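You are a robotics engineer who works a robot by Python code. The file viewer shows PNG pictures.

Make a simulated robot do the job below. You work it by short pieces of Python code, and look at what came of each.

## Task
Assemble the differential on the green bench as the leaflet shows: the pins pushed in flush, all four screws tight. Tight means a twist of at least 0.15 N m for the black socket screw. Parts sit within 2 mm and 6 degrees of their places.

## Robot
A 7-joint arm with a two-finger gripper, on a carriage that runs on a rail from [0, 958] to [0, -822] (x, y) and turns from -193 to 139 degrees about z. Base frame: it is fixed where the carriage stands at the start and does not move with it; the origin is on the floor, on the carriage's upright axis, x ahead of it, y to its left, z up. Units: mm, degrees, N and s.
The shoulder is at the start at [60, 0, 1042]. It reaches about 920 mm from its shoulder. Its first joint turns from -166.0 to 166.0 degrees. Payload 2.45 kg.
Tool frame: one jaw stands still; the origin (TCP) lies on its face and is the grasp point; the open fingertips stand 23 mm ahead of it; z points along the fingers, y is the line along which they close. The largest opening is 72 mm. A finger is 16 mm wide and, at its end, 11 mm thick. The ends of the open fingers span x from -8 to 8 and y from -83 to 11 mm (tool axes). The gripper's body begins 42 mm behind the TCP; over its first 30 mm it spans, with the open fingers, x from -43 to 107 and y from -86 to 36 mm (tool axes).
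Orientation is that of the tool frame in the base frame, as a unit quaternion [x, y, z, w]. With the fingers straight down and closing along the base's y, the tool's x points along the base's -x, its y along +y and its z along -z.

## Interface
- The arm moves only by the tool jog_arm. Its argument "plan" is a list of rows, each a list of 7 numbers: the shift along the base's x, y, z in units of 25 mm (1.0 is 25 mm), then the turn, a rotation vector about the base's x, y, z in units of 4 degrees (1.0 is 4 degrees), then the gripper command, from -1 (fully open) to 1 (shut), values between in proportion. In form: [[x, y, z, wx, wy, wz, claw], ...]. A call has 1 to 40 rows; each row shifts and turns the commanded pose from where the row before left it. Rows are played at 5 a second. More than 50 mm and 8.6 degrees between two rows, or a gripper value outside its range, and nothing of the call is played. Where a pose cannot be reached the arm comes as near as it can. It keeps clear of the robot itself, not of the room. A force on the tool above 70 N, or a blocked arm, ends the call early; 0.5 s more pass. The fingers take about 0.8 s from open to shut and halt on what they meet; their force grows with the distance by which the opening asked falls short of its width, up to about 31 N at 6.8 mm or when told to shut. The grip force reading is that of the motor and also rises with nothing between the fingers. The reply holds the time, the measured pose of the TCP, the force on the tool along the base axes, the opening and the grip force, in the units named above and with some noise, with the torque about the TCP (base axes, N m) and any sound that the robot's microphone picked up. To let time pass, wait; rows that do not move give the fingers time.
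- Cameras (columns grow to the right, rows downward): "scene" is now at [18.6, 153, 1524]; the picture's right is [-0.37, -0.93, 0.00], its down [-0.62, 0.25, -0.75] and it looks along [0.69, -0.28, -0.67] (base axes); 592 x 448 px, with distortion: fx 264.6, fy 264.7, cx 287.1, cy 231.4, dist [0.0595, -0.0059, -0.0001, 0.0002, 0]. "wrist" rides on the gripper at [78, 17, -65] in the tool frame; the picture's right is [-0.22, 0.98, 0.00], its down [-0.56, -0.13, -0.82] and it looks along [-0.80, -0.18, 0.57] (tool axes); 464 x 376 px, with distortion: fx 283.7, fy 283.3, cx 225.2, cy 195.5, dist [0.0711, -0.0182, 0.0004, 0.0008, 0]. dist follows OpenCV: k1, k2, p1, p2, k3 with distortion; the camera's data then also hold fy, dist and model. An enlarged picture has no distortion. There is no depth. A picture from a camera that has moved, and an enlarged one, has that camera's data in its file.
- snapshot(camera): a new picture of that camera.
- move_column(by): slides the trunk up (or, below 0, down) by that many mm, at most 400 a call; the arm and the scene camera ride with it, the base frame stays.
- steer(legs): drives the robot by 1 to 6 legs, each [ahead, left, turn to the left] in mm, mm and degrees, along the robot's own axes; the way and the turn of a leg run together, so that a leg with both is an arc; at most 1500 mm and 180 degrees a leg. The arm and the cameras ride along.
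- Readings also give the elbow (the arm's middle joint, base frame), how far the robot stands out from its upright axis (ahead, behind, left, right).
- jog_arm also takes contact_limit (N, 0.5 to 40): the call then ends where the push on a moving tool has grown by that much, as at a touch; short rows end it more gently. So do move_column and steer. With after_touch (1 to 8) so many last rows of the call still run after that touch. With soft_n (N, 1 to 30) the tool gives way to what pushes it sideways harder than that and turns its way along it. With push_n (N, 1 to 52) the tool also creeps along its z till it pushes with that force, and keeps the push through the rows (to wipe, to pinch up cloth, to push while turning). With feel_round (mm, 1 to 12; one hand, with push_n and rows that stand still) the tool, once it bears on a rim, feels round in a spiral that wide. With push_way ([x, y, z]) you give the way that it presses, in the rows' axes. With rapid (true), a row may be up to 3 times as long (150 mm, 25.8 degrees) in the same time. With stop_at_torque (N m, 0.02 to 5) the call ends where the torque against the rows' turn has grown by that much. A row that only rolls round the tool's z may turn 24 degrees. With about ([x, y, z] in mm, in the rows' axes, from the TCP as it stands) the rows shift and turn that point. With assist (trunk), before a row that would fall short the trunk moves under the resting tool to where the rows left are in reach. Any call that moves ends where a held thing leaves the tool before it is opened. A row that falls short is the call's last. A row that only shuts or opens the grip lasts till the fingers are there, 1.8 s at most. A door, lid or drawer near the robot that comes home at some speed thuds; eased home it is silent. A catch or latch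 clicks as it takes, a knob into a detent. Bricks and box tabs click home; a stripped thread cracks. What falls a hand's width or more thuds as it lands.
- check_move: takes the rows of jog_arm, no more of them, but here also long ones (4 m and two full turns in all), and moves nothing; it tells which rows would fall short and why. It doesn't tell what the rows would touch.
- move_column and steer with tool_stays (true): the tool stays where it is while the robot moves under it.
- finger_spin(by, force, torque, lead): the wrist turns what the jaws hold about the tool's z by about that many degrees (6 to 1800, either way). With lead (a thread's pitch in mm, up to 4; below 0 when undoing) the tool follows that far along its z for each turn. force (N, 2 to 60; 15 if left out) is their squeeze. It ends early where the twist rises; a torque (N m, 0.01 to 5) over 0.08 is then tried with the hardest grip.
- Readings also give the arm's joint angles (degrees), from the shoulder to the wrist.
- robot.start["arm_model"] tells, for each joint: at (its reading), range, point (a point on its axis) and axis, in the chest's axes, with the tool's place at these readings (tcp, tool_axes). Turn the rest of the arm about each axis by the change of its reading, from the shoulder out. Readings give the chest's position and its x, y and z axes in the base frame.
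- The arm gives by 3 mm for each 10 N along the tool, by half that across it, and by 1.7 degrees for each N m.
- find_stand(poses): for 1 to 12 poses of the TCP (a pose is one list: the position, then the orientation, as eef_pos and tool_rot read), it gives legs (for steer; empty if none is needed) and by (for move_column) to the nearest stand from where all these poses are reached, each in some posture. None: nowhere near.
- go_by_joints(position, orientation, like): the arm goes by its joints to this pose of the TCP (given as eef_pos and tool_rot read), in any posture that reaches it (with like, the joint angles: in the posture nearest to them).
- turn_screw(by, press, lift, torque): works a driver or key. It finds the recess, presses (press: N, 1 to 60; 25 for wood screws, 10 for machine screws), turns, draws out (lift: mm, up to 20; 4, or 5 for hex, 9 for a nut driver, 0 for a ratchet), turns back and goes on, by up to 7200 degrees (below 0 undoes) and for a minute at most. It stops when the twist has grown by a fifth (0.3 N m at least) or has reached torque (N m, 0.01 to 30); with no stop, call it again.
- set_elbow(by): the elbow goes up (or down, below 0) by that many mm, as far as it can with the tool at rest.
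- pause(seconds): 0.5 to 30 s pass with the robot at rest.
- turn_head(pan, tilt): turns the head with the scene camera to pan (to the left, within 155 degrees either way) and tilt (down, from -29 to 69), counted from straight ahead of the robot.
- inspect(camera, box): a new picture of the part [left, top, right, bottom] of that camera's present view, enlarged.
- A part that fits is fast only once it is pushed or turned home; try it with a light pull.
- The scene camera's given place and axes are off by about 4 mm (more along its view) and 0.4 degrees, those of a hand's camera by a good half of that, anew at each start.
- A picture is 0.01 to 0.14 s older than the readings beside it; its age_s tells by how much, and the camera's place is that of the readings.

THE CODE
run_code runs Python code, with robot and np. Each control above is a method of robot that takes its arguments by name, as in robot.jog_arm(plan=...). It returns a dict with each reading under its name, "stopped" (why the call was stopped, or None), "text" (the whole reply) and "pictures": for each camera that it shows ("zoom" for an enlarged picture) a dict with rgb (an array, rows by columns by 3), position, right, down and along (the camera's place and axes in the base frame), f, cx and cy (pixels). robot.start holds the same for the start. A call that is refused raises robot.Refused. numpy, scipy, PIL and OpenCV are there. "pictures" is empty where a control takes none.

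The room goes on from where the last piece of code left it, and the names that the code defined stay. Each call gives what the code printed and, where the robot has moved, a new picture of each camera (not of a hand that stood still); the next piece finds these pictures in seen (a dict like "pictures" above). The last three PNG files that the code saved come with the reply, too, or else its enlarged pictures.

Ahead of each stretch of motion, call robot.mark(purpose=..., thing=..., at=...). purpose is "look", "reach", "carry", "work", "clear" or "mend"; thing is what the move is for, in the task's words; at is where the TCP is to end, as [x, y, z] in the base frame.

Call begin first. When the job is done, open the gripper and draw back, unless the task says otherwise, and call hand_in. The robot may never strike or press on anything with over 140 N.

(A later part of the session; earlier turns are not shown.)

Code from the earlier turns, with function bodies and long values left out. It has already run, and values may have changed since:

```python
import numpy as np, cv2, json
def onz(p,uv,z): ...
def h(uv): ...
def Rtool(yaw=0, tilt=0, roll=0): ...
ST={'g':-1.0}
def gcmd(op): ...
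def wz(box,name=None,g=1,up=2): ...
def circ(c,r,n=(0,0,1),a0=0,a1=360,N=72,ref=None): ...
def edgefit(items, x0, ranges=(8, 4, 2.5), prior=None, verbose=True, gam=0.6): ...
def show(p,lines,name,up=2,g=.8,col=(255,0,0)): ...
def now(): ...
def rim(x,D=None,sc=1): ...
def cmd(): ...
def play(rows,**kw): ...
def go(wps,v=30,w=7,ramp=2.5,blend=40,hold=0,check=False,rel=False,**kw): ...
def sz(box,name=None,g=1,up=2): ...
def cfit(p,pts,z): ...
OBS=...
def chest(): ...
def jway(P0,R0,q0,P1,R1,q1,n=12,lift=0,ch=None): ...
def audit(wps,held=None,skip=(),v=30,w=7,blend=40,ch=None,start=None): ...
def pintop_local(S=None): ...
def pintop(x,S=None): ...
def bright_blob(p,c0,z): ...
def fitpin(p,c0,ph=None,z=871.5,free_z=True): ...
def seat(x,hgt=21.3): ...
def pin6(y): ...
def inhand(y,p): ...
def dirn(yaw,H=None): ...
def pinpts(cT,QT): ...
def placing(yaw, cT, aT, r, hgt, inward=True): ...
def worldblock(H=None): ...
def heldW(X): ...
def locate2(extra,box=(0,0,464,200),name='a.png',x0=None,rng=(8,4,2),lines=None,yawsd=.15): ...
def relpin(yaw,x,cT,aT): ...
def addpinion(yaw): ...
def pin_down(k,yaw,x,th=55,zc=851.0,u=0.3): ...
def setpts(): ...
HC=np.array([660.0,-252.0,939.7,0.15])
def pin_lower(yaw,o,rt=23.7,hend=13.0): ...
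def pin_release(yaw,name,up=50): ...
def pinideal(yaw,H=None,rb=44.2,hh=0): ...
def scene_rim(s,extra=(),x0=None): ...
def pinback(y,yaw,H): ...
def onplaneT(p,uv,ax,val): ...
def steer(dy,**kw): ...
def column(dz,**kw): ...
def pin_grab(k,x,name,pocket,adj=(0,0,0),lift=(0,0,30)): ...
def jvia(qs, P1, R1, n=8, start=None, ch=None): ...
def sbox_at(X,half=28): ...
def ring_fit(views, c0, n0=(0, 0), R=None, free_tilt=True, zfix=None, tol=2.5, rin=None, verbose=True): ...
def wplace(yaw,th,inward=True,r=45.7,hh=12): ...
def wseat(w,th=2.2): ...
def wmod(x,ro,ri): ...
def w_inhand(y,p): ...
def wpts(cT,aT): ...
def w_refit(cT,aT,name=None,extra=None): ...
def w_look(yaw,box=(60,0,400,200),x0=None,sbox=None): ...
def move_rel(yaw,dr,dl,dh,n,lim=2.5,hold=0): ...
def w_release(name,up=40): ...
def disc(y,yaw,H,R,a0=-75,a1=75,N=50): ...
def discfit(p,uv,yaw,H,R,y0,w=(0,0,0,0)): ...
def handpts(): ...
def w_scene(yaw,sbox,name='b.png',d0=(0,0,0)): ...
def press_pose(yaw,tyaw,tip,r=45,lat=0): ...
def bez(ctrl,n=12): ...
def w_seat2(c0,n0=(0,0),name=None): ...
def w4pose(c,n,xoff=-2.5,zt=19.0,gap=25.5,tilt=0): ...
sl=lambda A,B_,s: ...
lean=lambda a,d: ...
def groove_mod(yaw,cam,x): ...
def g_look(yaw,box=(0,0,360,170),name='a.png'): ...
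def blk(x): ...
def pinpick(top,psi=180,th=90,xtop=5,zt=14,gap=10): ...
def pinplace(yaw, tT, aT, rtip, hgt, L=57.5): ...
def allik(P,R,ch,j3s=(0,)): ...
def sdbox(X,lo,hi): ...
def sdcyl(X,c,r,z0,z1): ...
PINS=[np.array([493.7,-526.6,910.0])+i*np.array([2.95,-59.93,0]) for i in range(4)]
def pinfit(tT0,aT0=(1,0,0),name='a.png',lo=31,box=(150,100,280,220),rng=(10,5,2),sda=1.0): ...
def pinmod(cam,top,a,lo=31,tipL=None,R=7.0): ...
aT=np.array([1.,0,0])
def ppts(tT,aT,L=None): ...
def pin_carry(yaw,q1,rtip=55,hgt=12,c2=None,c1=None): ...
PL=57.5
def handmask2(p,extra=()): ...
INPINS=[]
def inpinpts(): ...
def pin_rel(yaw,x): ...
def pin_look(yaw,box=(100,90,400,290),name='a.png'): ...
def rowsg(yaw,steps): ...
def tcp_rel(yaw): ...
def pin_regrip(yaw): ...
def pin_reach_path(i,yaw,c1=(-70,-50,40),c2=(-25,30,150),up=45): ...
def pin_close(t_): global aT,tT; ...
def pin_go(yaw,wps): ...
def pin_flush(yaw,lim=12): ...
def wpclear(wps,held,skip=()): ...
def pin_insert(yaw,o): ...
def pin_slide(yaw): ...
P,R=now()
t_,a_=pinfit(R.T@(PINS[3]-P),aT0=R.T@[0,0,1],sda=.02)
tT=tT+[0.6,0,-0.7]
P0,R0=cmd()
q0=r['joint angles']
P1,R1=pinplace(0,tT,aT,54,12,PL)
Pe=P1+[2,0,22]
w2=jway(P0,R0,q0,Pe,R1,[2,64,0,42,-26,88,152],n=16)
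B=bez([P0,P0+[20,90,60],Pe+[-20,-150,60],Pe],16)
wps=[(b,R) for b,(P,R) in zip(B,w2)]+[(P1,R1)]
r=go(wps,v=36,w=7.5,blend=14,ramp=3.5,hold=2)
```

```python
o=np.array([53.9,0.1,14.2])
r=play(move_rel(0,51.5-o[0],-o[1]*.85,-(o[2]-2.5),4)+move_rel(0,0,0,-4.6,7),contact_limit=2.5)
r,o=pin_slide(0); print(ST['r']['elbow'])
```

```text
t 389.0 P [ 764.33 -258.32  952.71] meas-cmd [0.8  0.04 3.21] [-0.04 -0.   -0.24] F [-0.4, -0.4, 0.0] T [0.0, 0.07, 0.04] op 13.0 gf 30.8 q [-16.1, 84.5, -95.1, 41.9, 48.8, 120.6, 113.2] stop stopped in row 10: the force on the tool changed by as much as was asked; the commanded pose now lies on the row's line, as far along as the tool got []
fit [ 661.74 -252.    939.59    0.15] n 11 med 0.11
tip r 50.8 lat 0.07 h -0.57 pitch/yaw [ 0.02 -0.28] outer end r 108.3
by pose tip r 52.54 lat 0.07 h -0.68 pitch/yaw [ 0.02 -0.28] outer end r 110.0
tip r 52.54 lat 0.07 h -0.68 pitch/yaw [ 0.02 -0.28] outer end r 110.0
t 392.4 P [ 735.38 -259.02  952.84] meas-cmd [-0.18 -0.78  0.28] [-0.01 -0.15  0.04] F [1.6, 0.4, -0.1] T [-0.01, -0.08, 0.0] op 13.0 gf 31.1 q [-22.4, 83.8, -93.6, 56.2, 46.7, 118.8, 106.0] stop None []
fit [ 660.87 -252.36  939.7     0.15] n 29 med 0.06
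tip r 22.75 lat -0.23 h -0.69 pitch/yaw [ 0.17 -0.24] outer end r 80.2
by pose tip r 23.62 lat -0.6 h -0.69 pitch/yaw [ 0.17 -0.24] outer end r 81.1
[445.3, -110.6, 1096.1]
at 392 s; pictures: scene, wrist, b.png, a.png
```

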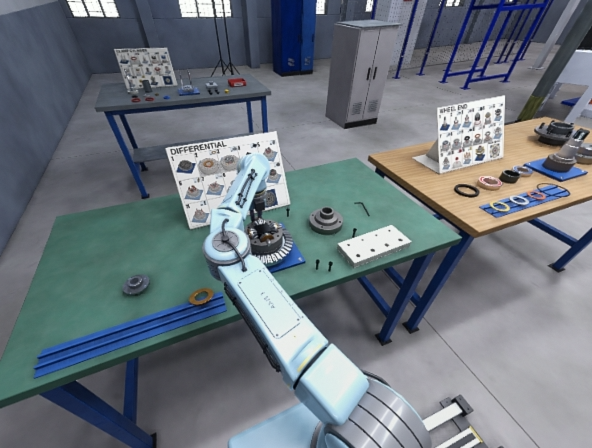

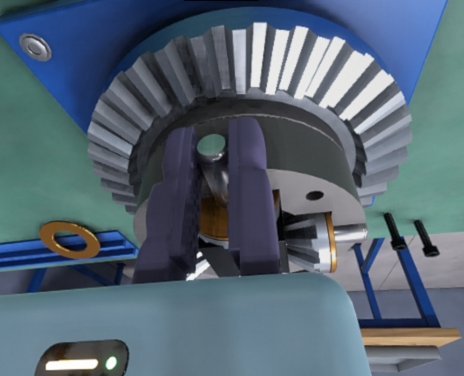

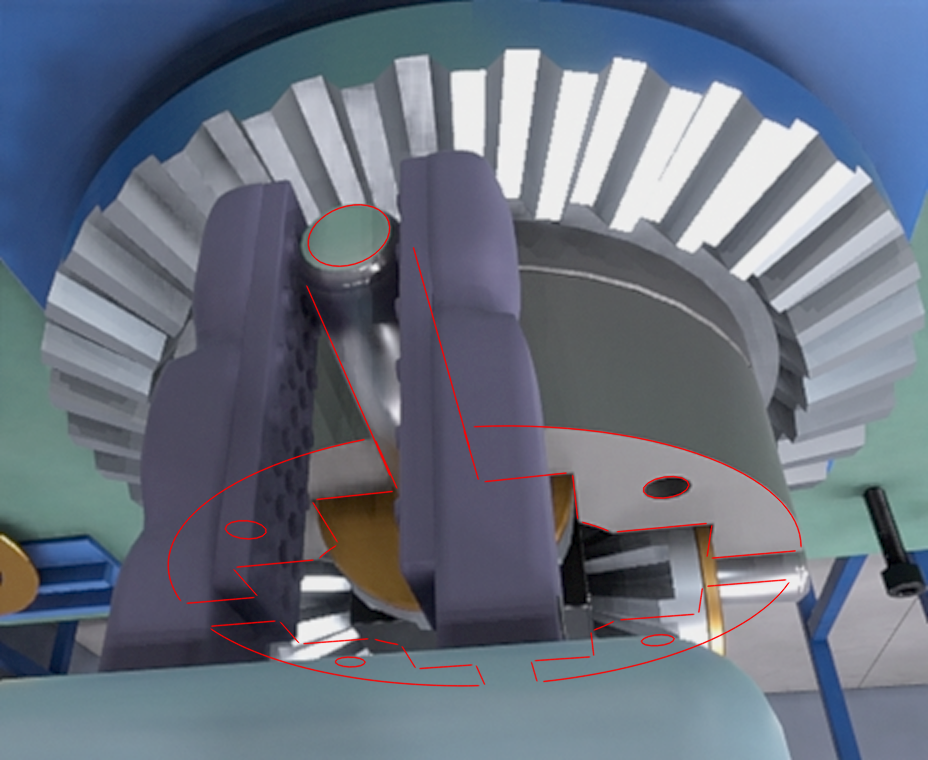

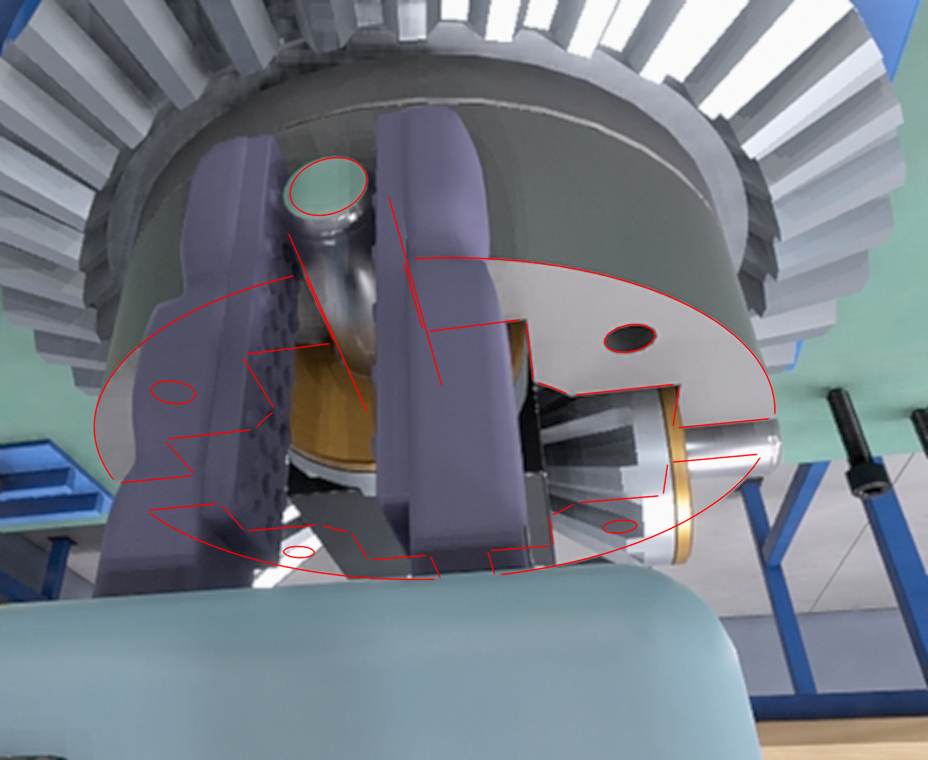

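```python
r,o=pin_flush(0); INPINS.append(0); OBS.pop('p3')
p=wz([100,90,420,330]); p['mask']=handmask2(p,[worldblock()]+setpts()+inpinpts())
x=edgefit([(p,rim)],HC,(10,5,2),prior=lambda x:np.r_[(x[3]-HC[3])*10,(x[:3]-HC[:3])*.3])
p2=wz([320,195,400,260]); d=dirn(-90)
show(p2,rim(x)+[circ(x[:3]+d*rr,5,d,N=30) for rr in (65.2,)],'a.png',g=.7)
s=sz(sbox_at(HC[:3]+[0,0,0],26),'b.png',.7)
```

```text
t 392.9 P [ 734.55 -258.53  952.92] meas-cmd [-1.18 -0.02  0.33] [-0.03 -0.06  0.01] F [-0.8, 0.2, 1.1] T [0.01, 0.03, -0.04] op 18.6 gf 0.0 q [-22.5, 83.8, -93.6, 56.5, 46.7, 118.7, 105.9] stop None ['mean force: [0.31, -0.3, 0.27]']
tcp r,lat,h [74.53 -6.73 13.22]
t 394.6 P [ 753.88 -252.17  948.2 ] meas-cmd [-0.53 -0.54 -1.89] [ 0.    0.06 -0.1 ] F [0.4, 1.4, 0.3] T [-0.04, 0.03, 0.03] op 0.0 gf 22.4 q [-19.2, 84.3, -93.7, 47.7, 47.8, 119.2, 111.3] stop None []
tcp r,lat,h [93.88 -0.42  8.5 ]
t 398.3 P [ 733.7  -251.26  952.41] meas-cmd [ 3.36  0.37 -0.02] [-0.1  -0.3   0.07] F [4.5, -1.4, -0.9] T [-0.01, -0.07, 0.05] op 0.0 gf 24.8 q [-23.6, 83.4, -92.9, 57.5, 46.6, 117.6, 106.5] stop stopped in row 15: the force on the tool changed by as much as was asked; the commanded pose now lies on the row's line, as far along as the tool got []
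tcp r,lat,h [73.7   0.54 12.71]
fit [ 661.09 -251.53  939.73    0.14] n 51 med 0.05
at 398 s; pictures: scene, wrist, a.png, b.png
```

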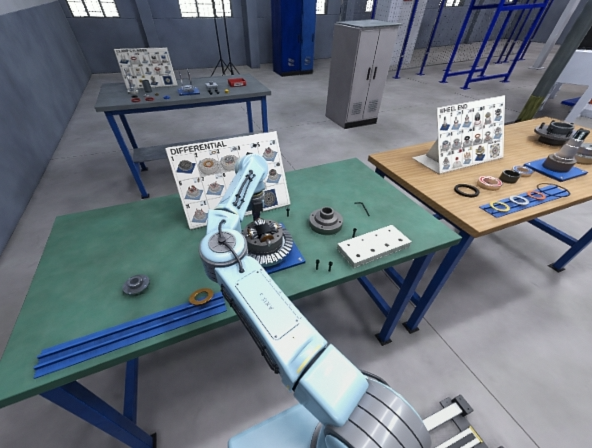

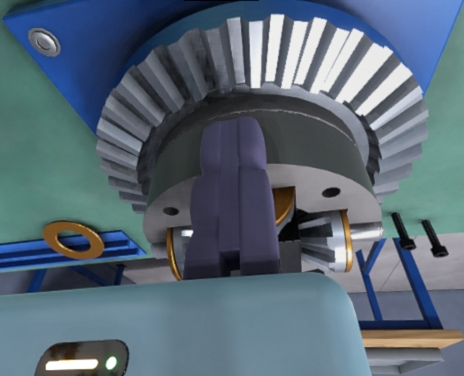

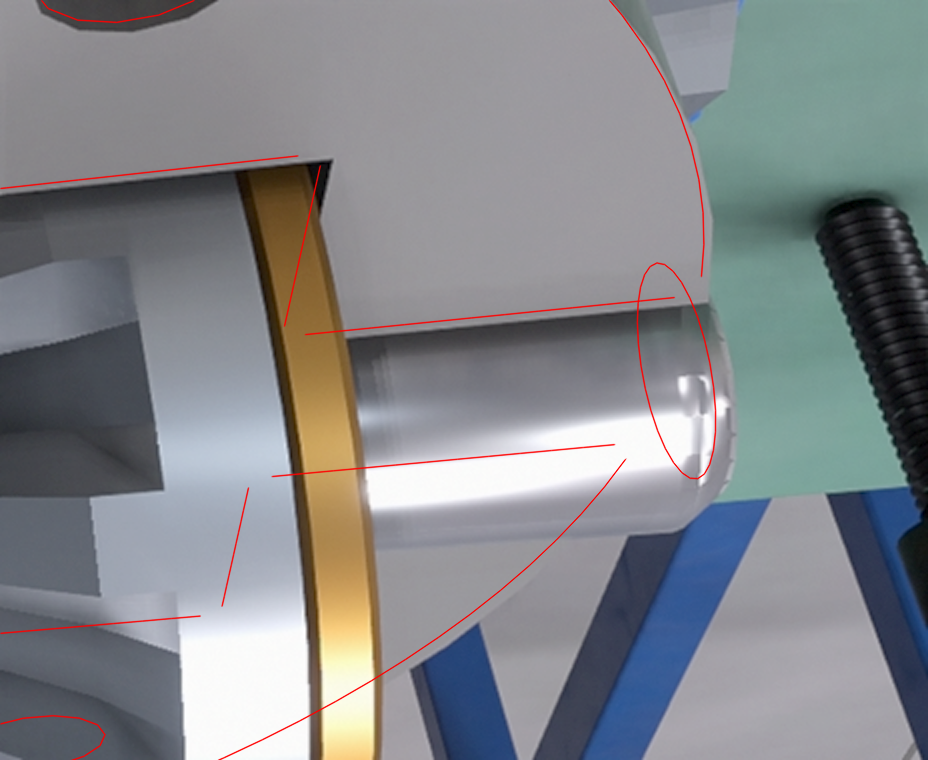

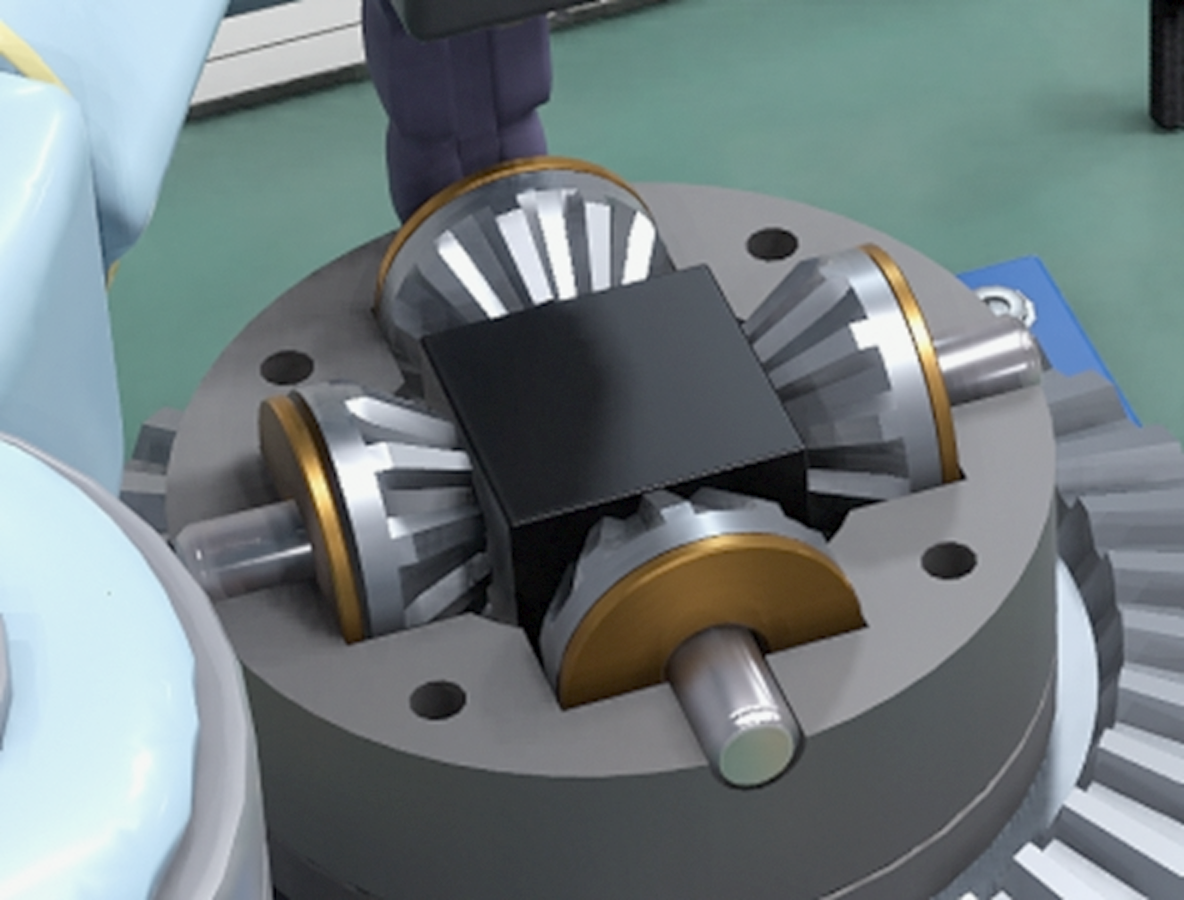

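```python
sg=sz(sbox_at([657,157,868],22),'a.png',.7); sw=sz(sbox_at([545,-20,858],22),'b.png',.7)
```

```text
at 398 s; pictures: a.png, b.png
```

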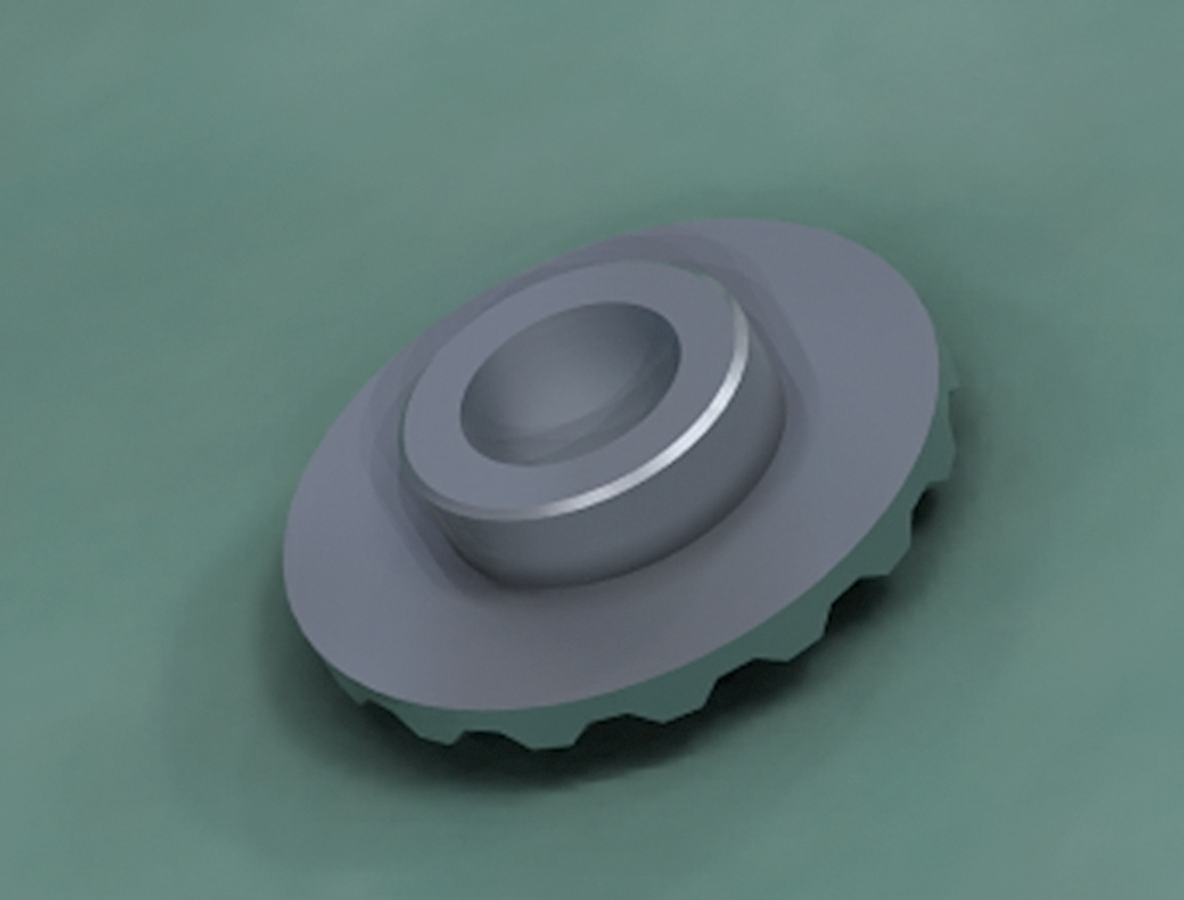

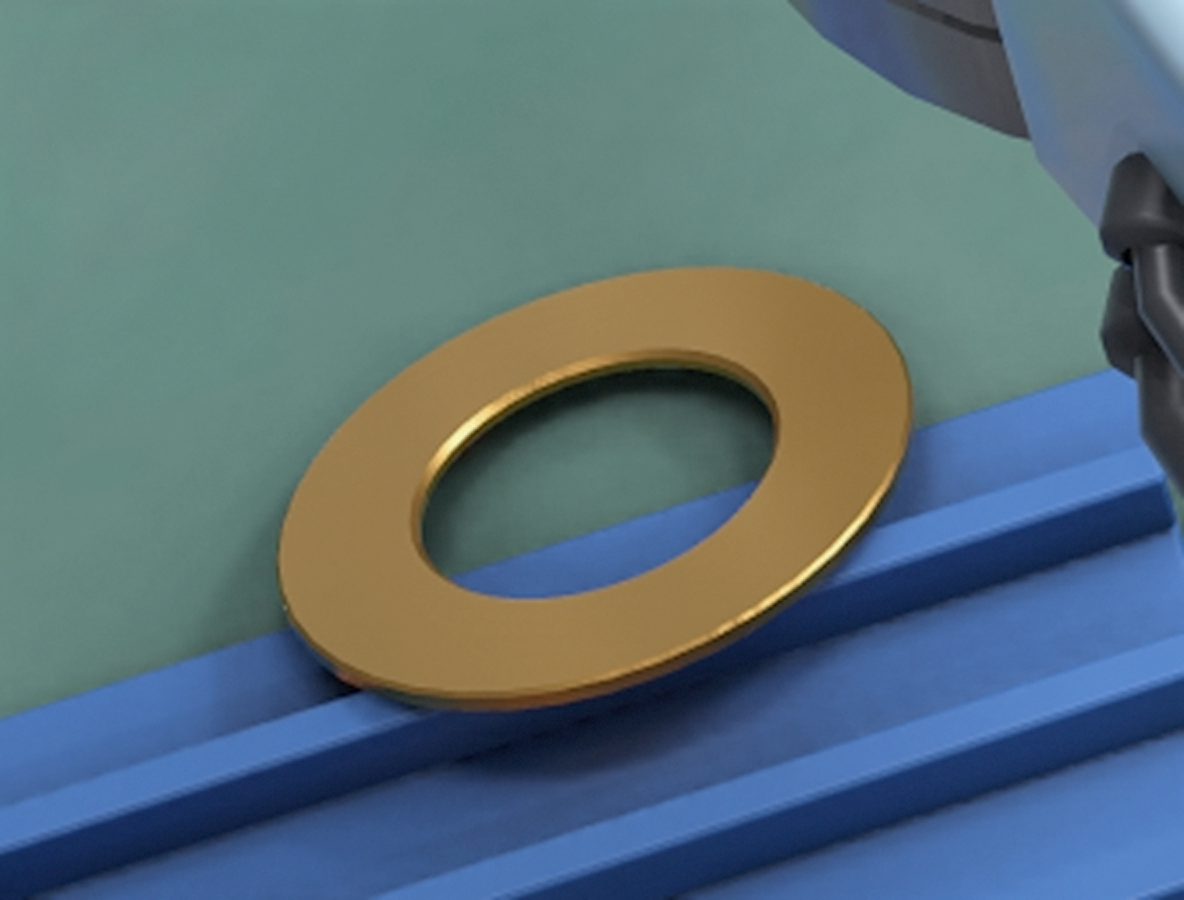

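```python
print(cfit(sg,[(285,570),(330,425),(480,705),(700,660),(870,525),(938,370),(880,260),(730,219),(330,665)],866))
for z in (878,880,882): print(z,cfit(sg,[(461,415),(520,465),(620,438),(681,352),(620,302),(520,335)],z))
BRO,BRI=34.4,20.0
def bmod(x,ro=None,ri=None): return wmod(x,ro or BRO,ri or BRI)
print(onz(sw,h((597,478)),858))
xb=edgefit([(sw,bmod)],np.r_[onz(sw,h((597,478)),858),9,0],(12,6,3),prior=lambda x:(x[2]-858.5)*5); show(sw,bmod(xb),'b.png',g=.7)
G2=np.array([657,157,880.]); Rg=Rtool(-90); Pg=G2+[0,0,-12]-Rg@np.array([0,-22,23.])
P0,R0=cmd(); q0=ST['r']['joint angles']; Pa=P0+[10,0,50]
Ph=Pg+[0,0,30]; B=bez([Pa,Pa+[-20,90,20],Ph+[0,-60,90],Ph],12)
wps=[(P0+[8,0,5],R0),(Pa,R0,gcmd(10))]+[(b,sl(R0,Rg,min(1,(i+1)/11)),gcmd(48)) for i,b in enumerate(B)]
qe=audit(wps,v=38,w=8,blend=14)
```

```text
(array([658.49, 155.79,  35.94]), 0.35)
878 (array([660.39, 156.1 ,  11.94]), 0.14)
880 (array([658.44, 155.37,  11.91]), 0.14)
882 (array([656.48, 154.63,  11.87]), 0.14)
[544.36 -17.85 858.  ]
fit [538.46 -18.97 866.49  14.32  -0.73] n 112 med 0.27
17 rows; maxstep [3. 2. 0. 7. 3. 3. 7.] ikerr 0.0 minJ6 116.0 end [-41.  86. -93.  19.  53. 116.  73.] 
 {'finger': ('case', 5.1, 0), 'body': ('set0', 38.1, 0), 'wrist': ('set0', 78.4, 0), 'arm': ('set90', 103.5, 0)}
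every row is in reach
at 398 s; pictures: scene, wrist, b.png
```

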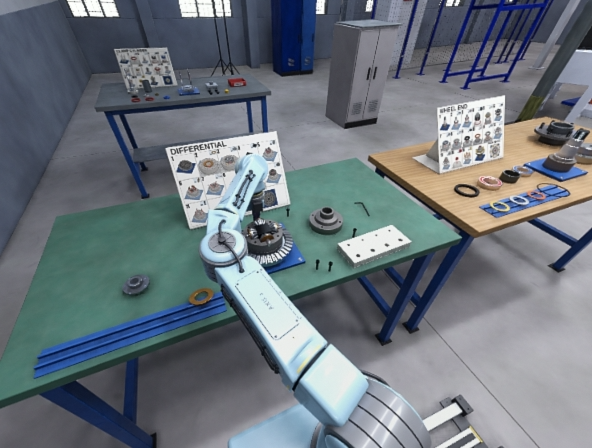

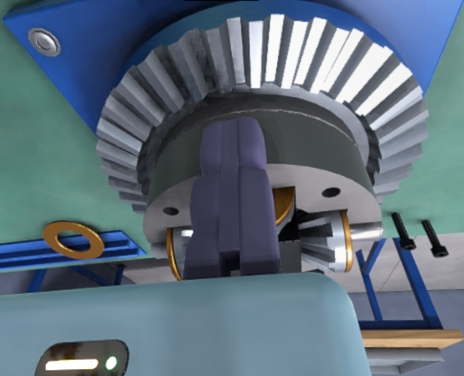

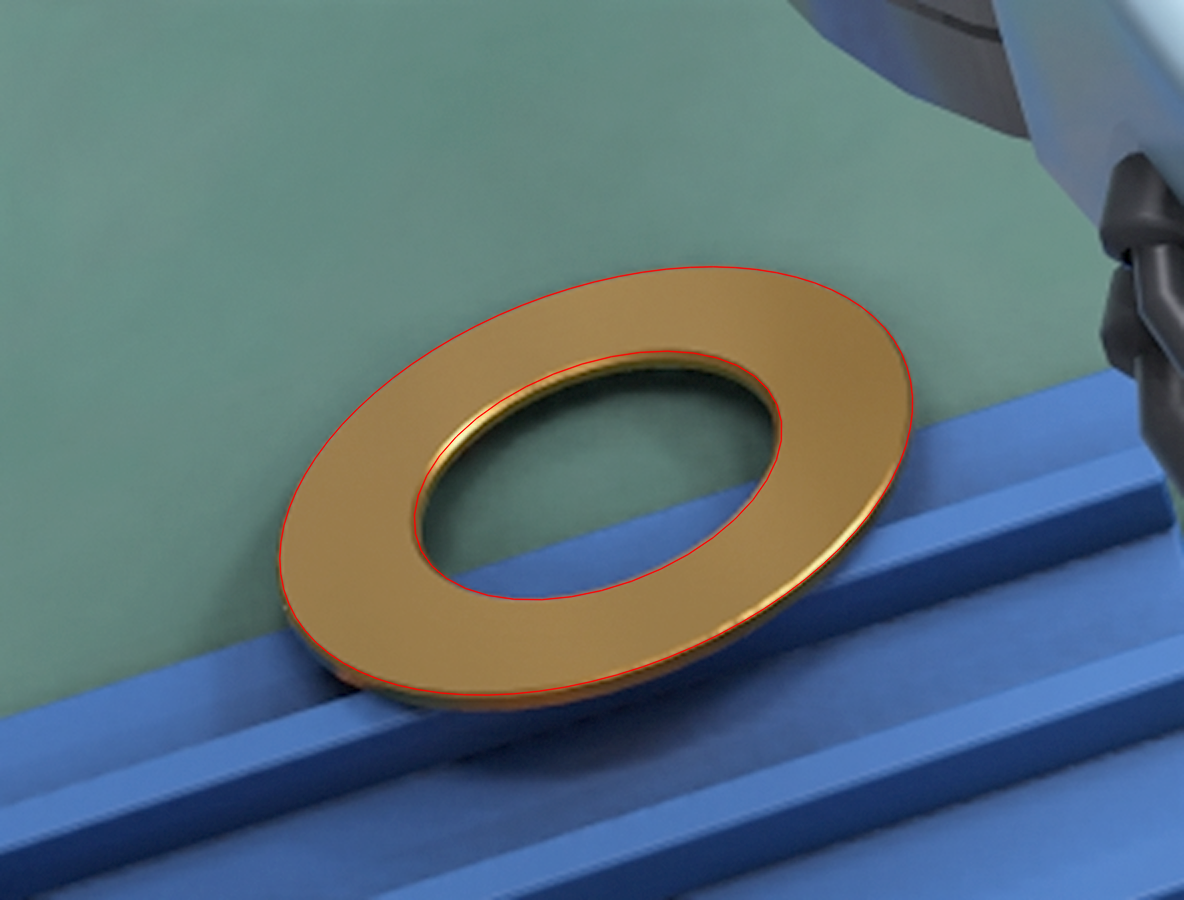

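```python
G2=np.array([658,156,880.]); Rg=Rtool(180); Pg=G2+[0,0,-12]-Rg@np.array([0,-23,23.])
Ph=Pg+[0,0,26]; B=bez([Pa,Pa+[-10,90,15],Ph+[0,-50,90],Ph],12)
wps=[(P0+[8,0,5],R0),(Pa,Rg,gcmd(10))]+[(b,Rg,gcmd(48)) for i,b in enumerate(B)]
qe=audit(wps,v=38,w=8,blend=14); print(wpclear(wps,None))
print(allik(*(Pg,Rg),chest(),(0,-45,-90)))
```

```text
15 rows; maxstep [4. 2. 0. 3. 3. 3. 5.] ikerr 0.0 minJ6 116.0 end [-52.  87. -93.  46.  51. 116. 147.] 
 {'finger': ('case', 5.2, 0), 'body': ('set0', 38.3, 0), 'wrist': ('set0', 78.7, 0), 'arm': ('set90', 103.7, 0)}
every row is in reach
[7.8, 33.1, 33.3, 44.6, 56.4, 75.5, 100.4, 121.7, 119.0, 109.5, 81.9, 55.0, 33.9, 13.0]
[[-31.0, 67.0, -0.0, 47.0, -158.0, -77.0, 53.0], [-31.0, 67.0, 0.0, 47.0, -22.0, 77.0, -170.0], [-46.0, 73.0, -45.0, 47.0, -110.0, -86.0, 38.0], [-46.0, 73.0, -45.0, 47.0, 20.0, 86.0, 168.0], [-52.0, 88.0, -90.0, 47.0, -56.0, -111.0, 41.0], [-52.0, 88.0, -90.0, 47.0, 52.0, 111.0, 149.0]]
at 398 s; pictures: scene, wrist
```

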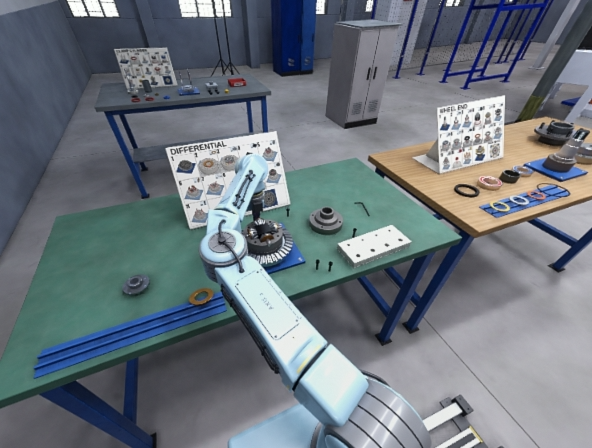

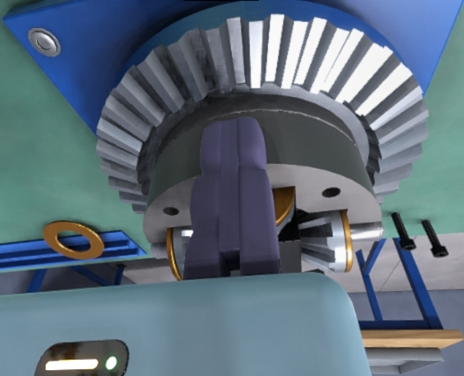

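```python
Rg=Rtool(-135); Pg=G2+[0,0,-12]-Rg@np.array([0,-23,23.])
Ph=Pg+[0,0,24]; B=bez([Pa,Pa+[-10,90,15],Ph+[0,-50,90],Ph],12)
wps=[(P0+[8,0,5],R0),(Pa,R0,gcmd(10))]+[(b,sl(R0,Rg,min(1,(i+1)/9)),gcmd(48)) for i,b in enumerate(B)]
qe=audit(wps,v=36,w=8,blend=14)
robot.mark(purpose='reach',thing='side gear',at=Pg.round().tolist())
r=go(wps,v=36,w=8,blend=14,ramp=3.5,hold=1); print(r['elbow'])
GR=dict(ro=36,rh=18.5,rb=12)
def gmod(x,cam=None,n=(0,0,1)):
    c=np.array(x[:3]); n=np.array(n,float); L=[circ(c,GR['rb'],n,N=40)]
    v=cam-c; v-=n*(v@n); v/=np.linalg.norm(v)
    L+=[circ(c-14*n,GR['ro'],n,a0=-120,a1=120,N=60,ref=v),circ(c-14*n,GR['rh'],n,a0=-70,a1=70,N=24,ref=v)]
    return L
p=wz([70,20,310,220]); p['mask']=handmask2(p)
xg=edgefit([(p,lambda x:gmod(x,p['position']))],G2,(16,8,3,1.5)); show(p,gmod(xg,p['position']),'a.png',g=.7)
s=sz(sbox_at(HC[:3]+[0,0,0],26),'b.png',.7)
```

```text
16 rows; maxstep [4. 2. 0. 5. 3. 3. 6.] ikerr 0.0 minJ6 115.0 end [-47.  87. -93.  35.  52. 115. 108.] 
 {'finger': ('case', 5.0, 0), 'body': ('set0', 37.9, 0), 'wrist': ('set0', 78.3, 0), 'arm': ('set90', 103.4, 0)}
every row is in reach
t 401.9 P [673.04 139.07 914.22] meas-cmd [-1.53 -0.83 -0.97] [-0.25  0.33 -0.26] F [-0.9, 0.5, 0.3] T [0.0, 0.0, 0.04] op 47.5 gf 0.0 q [-46.3, 85.6, -88.2, 34.8, 48.3, 113.7, 109.4] stop None []
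[367.5, 32.4, 1079.3]
fit [656.55 156.72 878.07] n 101 med 0.23
at 402 s; pictures: scene, wrist, a.png, b.png
```

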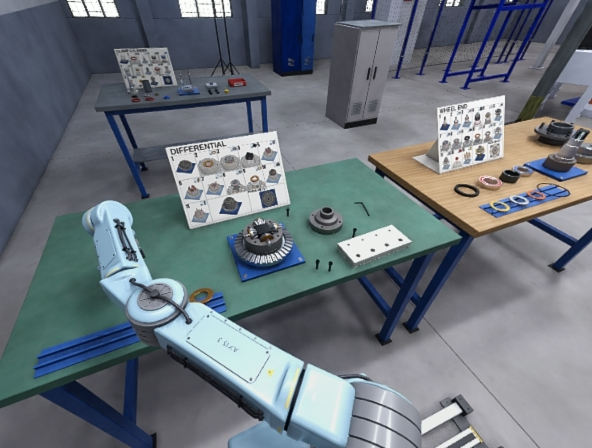

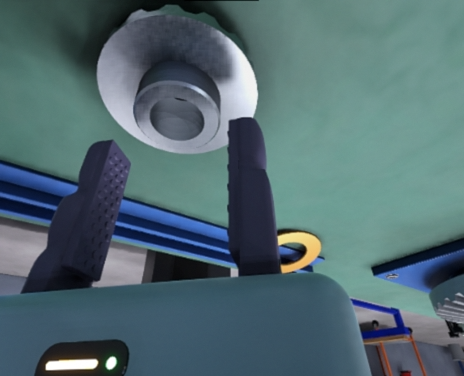

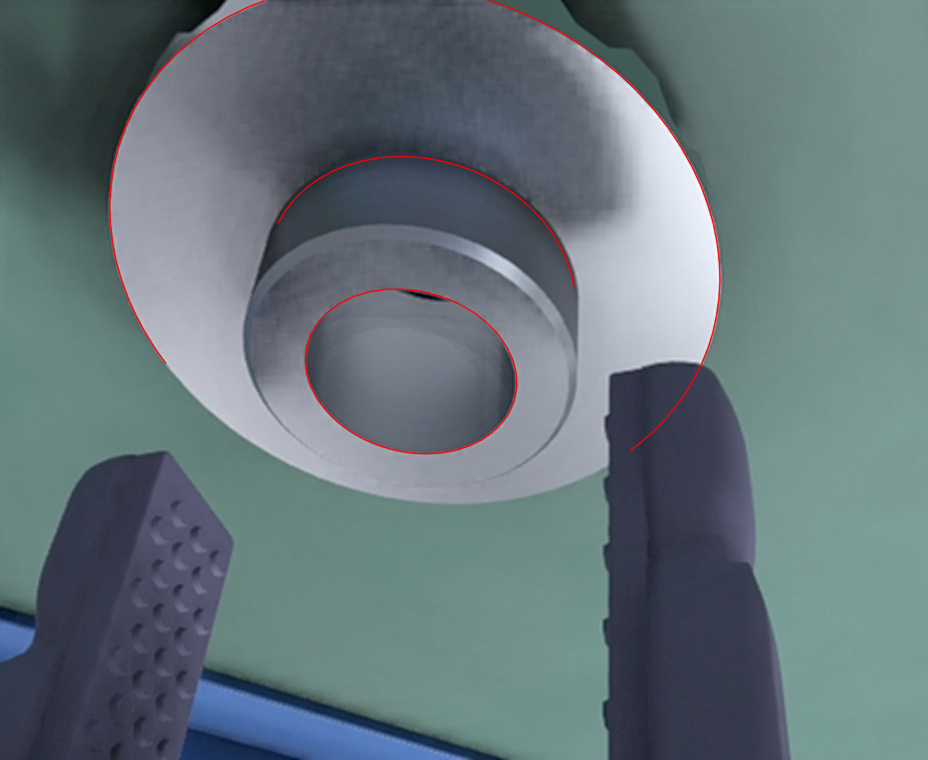

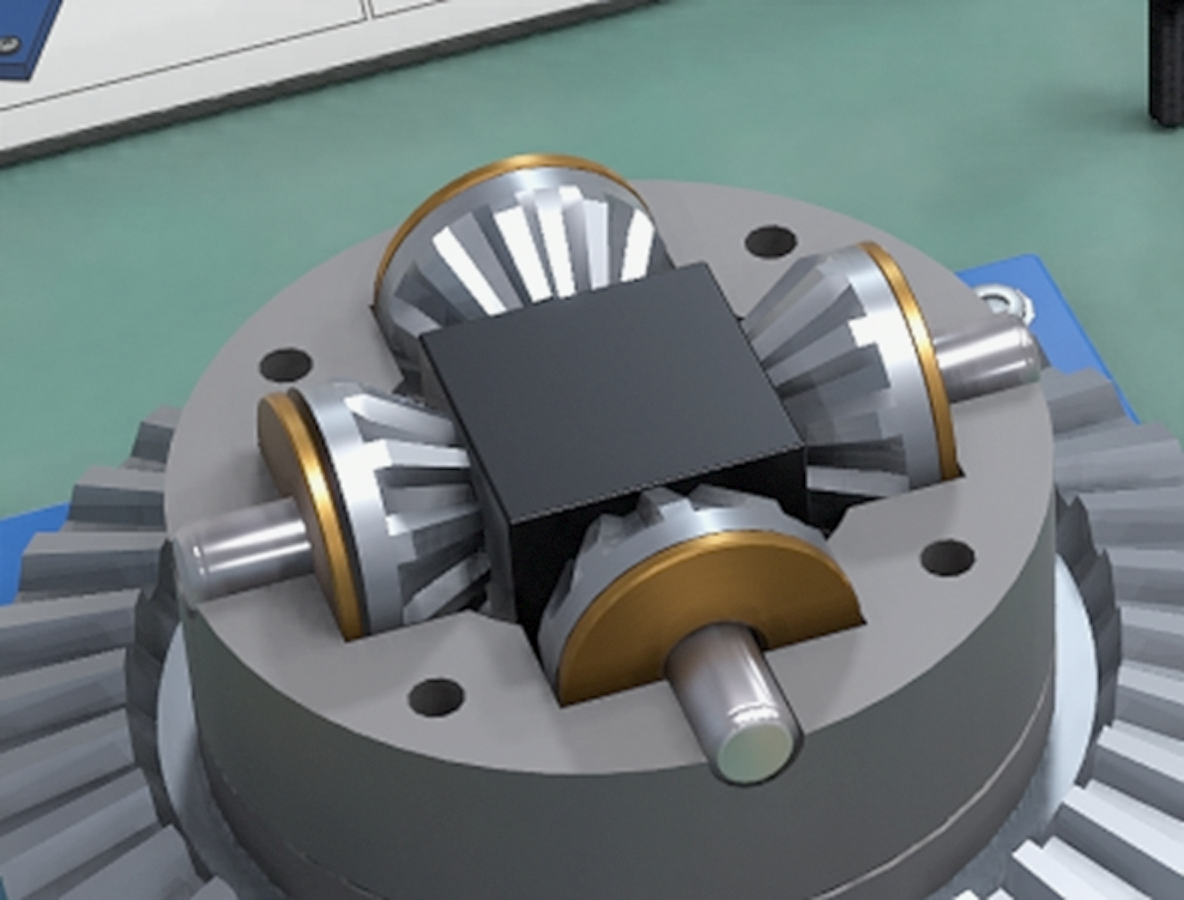

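```python
Pg=xg+[0,0,-11]-Rg@np.array([0,-21,23.])
r=go([(Pg,Rg)],v=8,rel=True,hold=1)
def gfit(c0,name='a.png',box=(70,40,310,250)):
    p=wz(box); p['mask']=handmask2(p); x=edgefit([(p,lambda x:gmod(x,p['position']))],c0,(10,5,2)); show(p,gmod(x,p['position']),name,g=.7)
    c=p['R'].T@(x-p['P']); print('in tool',c); return x,c
xg,c=gfit(xg,'b.png')
R=cmd()[1]; dv=R@np.array([c[0],c[1]+18.8,0])
if np.linalg.norm(dv)<5:
    r=play([list(dv/25/3)+[0,0,0,gcmd(o)] for o in (46,43,41)]+[[0,0,0,0,0,0,g] for g in(gcmd(38),gcmd(33),1,1)])
    xg,gT=gfit(xg)
```

```text
t 403.6 P [671.19 144.06 889.95] meas-cmd [-1.5   2.06 -0.94] [-0.02  0.43  0.06] F [0.6, -0.2, 1.5] T [-0.06, -0.02, 0.05] op 47.5 gf 0.0 q [-47.4, 87.2, -87.0, 36.7, 50.6, 110.2, 110.2] stop None []
fit [656.79 157.33 878.14] n 101 med 0.23
in tool [ -0.71 -19.51  11.9 ]
t 405.8 P [671.04 143.28 890.94] meas-cmd [-0.14  0.71  0.48] [-0.01  0.26  0.06] F [0.3, -0.1, 2.8] T [-0.04, 0.05, -0.01] op 37.1 gf 29.5 q [-47.6, 87.1, -87.0, 37.1, 50.5, 110.1, 109.9] stop None ['mean force: [0.11, 0.3, 1.75]']
fit [657.2  156.9  878.28] n 96 med 0.23
in tool [ -0.09 -19.38  12.71]
at 406 s; pictures: scene, wrist, b.png, a.png
```

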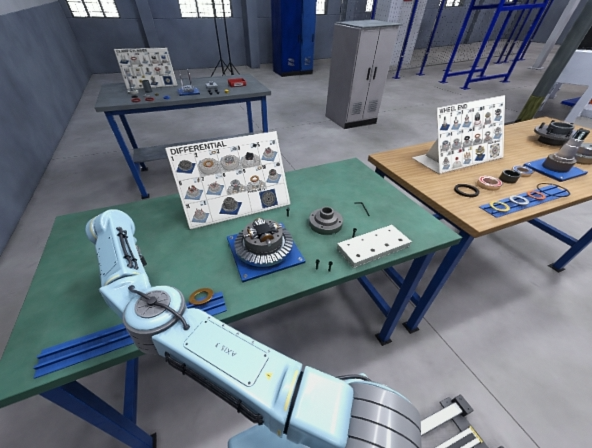

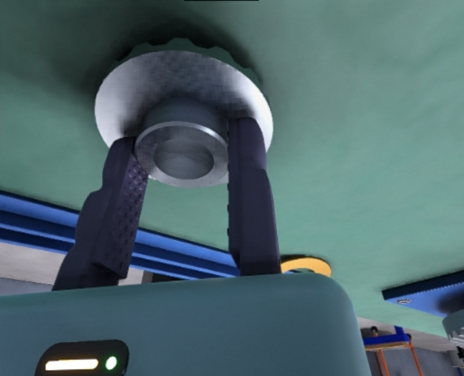

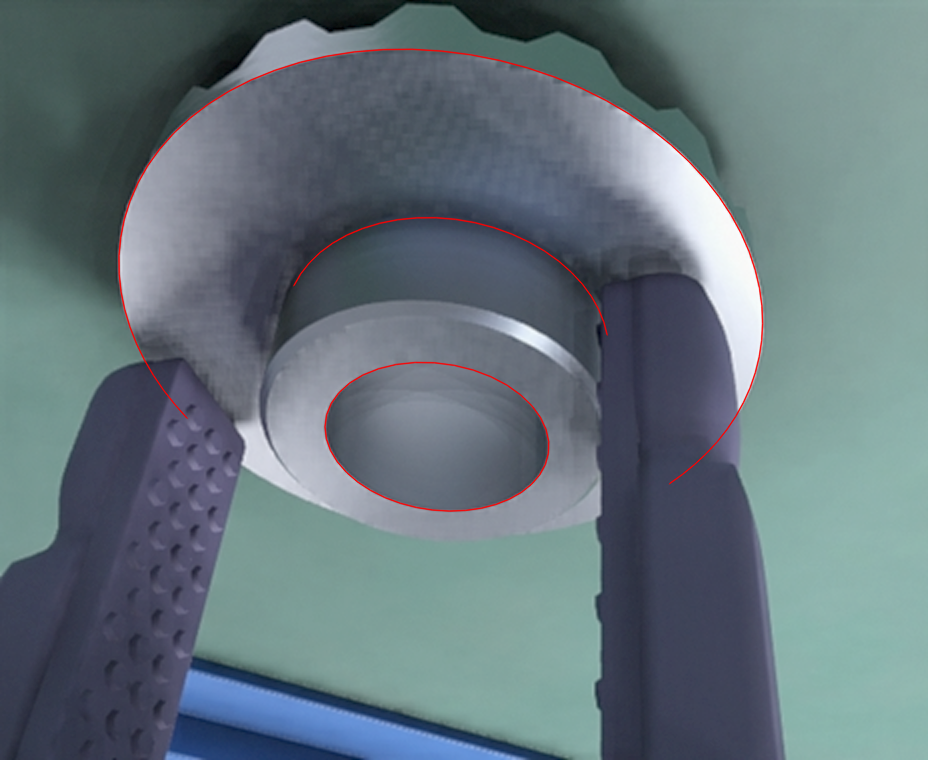

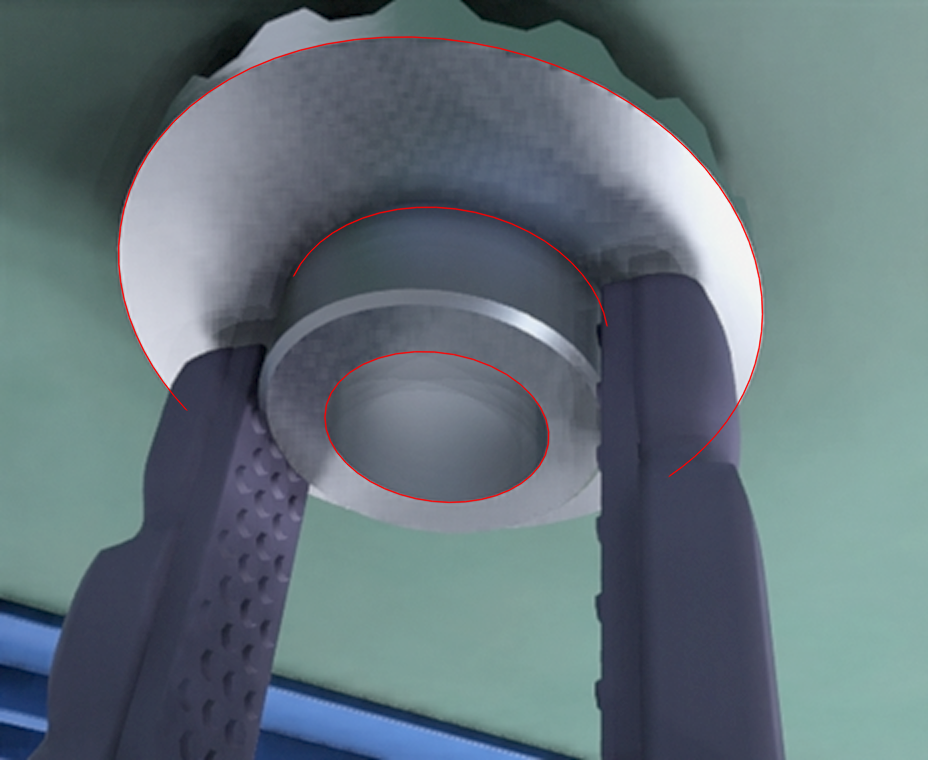

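```python
gT=np.array([0.8,-18.55,11.6]); OBS.pop('gear2')
gpts=np.vstack([circ([gT[0],gT[1],z],rr,N=25) for z,rr in((25.5,36),(32,36),(41,24))])
P0,R0=cmd(); R1=Rtool(-105); P1=np.r_[HC[:2],HC[2]+14.7+41+12]-R1@np.array([gT[0],gT[1],0])
Pa=P0+[-3,-3,25]; Pe=P1+[0,0,18]; B=bez([Pa,Pa+[-30,-50,130],Pe+[0,70,45],Pe],12)
wps=[(Pa,R0)]+[(b,sl(R0,R1,min(1,(i+1)/10))) for i,b in enumerate(B)]+[(P1,R1)]
qe=audit(wps,held=gpts,skip=('bench',),v=32,w=7,blend=14); print(wpclear(wps,gpts))
```

```text
18 rows; maxstep [3. 3. 0. 5. 3. 2. 7.] ikerr 0.0 minJ6 110.0 end [-31.  73. -87.  73.  36. 112.  26.] 
 {'finger': ('set0', 24.7, 17), 'body': ('set0', 87.4, 17), 'wrist': ('block', 132.7, 17), 'arm': ('rack', 150.2, 0), 'held': ('set90', 11.3, 17)}
every row is in reach
[24.5, 54.9, 80.9, 102.9, 116.5, 123.7, 126.5, 96.9, 66.6, 44.9, 41.5, 32.2, 29.3, 11.3]
at 406 s; pictures: scene, wrist
```

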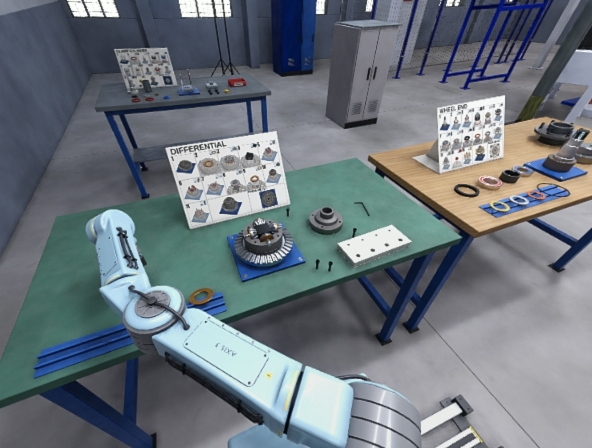

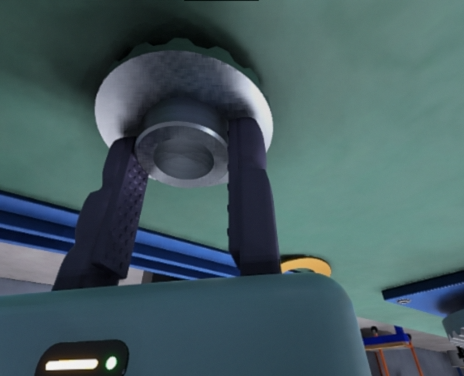

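```python
robot.mark(purpose='carry',thing='side gear',at=(P1-[0,0,12]).round().tolist())
r=go(wps,v=32,w=7,blend=14,ramp=3.5,hold=2)
def g_case(box=(30,0,350,200),name='a.png'):
    P,R=now(); p=wz(box); p['mask']=handmask2(p,[heldW(gpts*[1.03,1,1])]+setpts()+inpinpts())
    x=edgefit([(p,rim)],HC,(10,5,2),prior=lambda x:np.r_[(x[3]-HC[3])*10,(x[:3]-HC[:3])*.3]); show(p,rim(x)+gmod(P+R@gT,p['position'],-R[:,2]),name,g=.7)
    c=P+R@gT; print('gear top - case',c-x[:3],'by pose',c-HC[:3]); return c-x[:3]
o=g_case(); _,c=gfit(heldW(gT),'c.png')
s=sz(sbox_at(HC[:3]+[0,0,15],28),'b.png',.7)
```

```text
t 410.1 P [ 677.15 -257.46 1006.76] meas-cmd [-0.7   0.14 -0.8 ] [-0.33  0.13  0.21] F [0.9, 0.2, -3.0] T [-0.03, -0.1, 0.02] op 37.1 gf 30.3 q [-29.3, 66.2, -75.4, 73.3, 31.4, 100.9, 34.4] stop None ['mean force: [0.29, -0.07, -3.83]']
fit [ 660.02 -251.9   940.31    0.15] n 86 med 0.24
gear top - case [-0.62 -0.12 54.86] by pose [-0.61 -0.02 55.47]
fit [ 658.39 -252.74  994.01] n 99 med 0.27
in tool [ -0.14 -19.33  12.76]
at 410 s; pictures: scene, wrist, a.png, c.png, b.png
```

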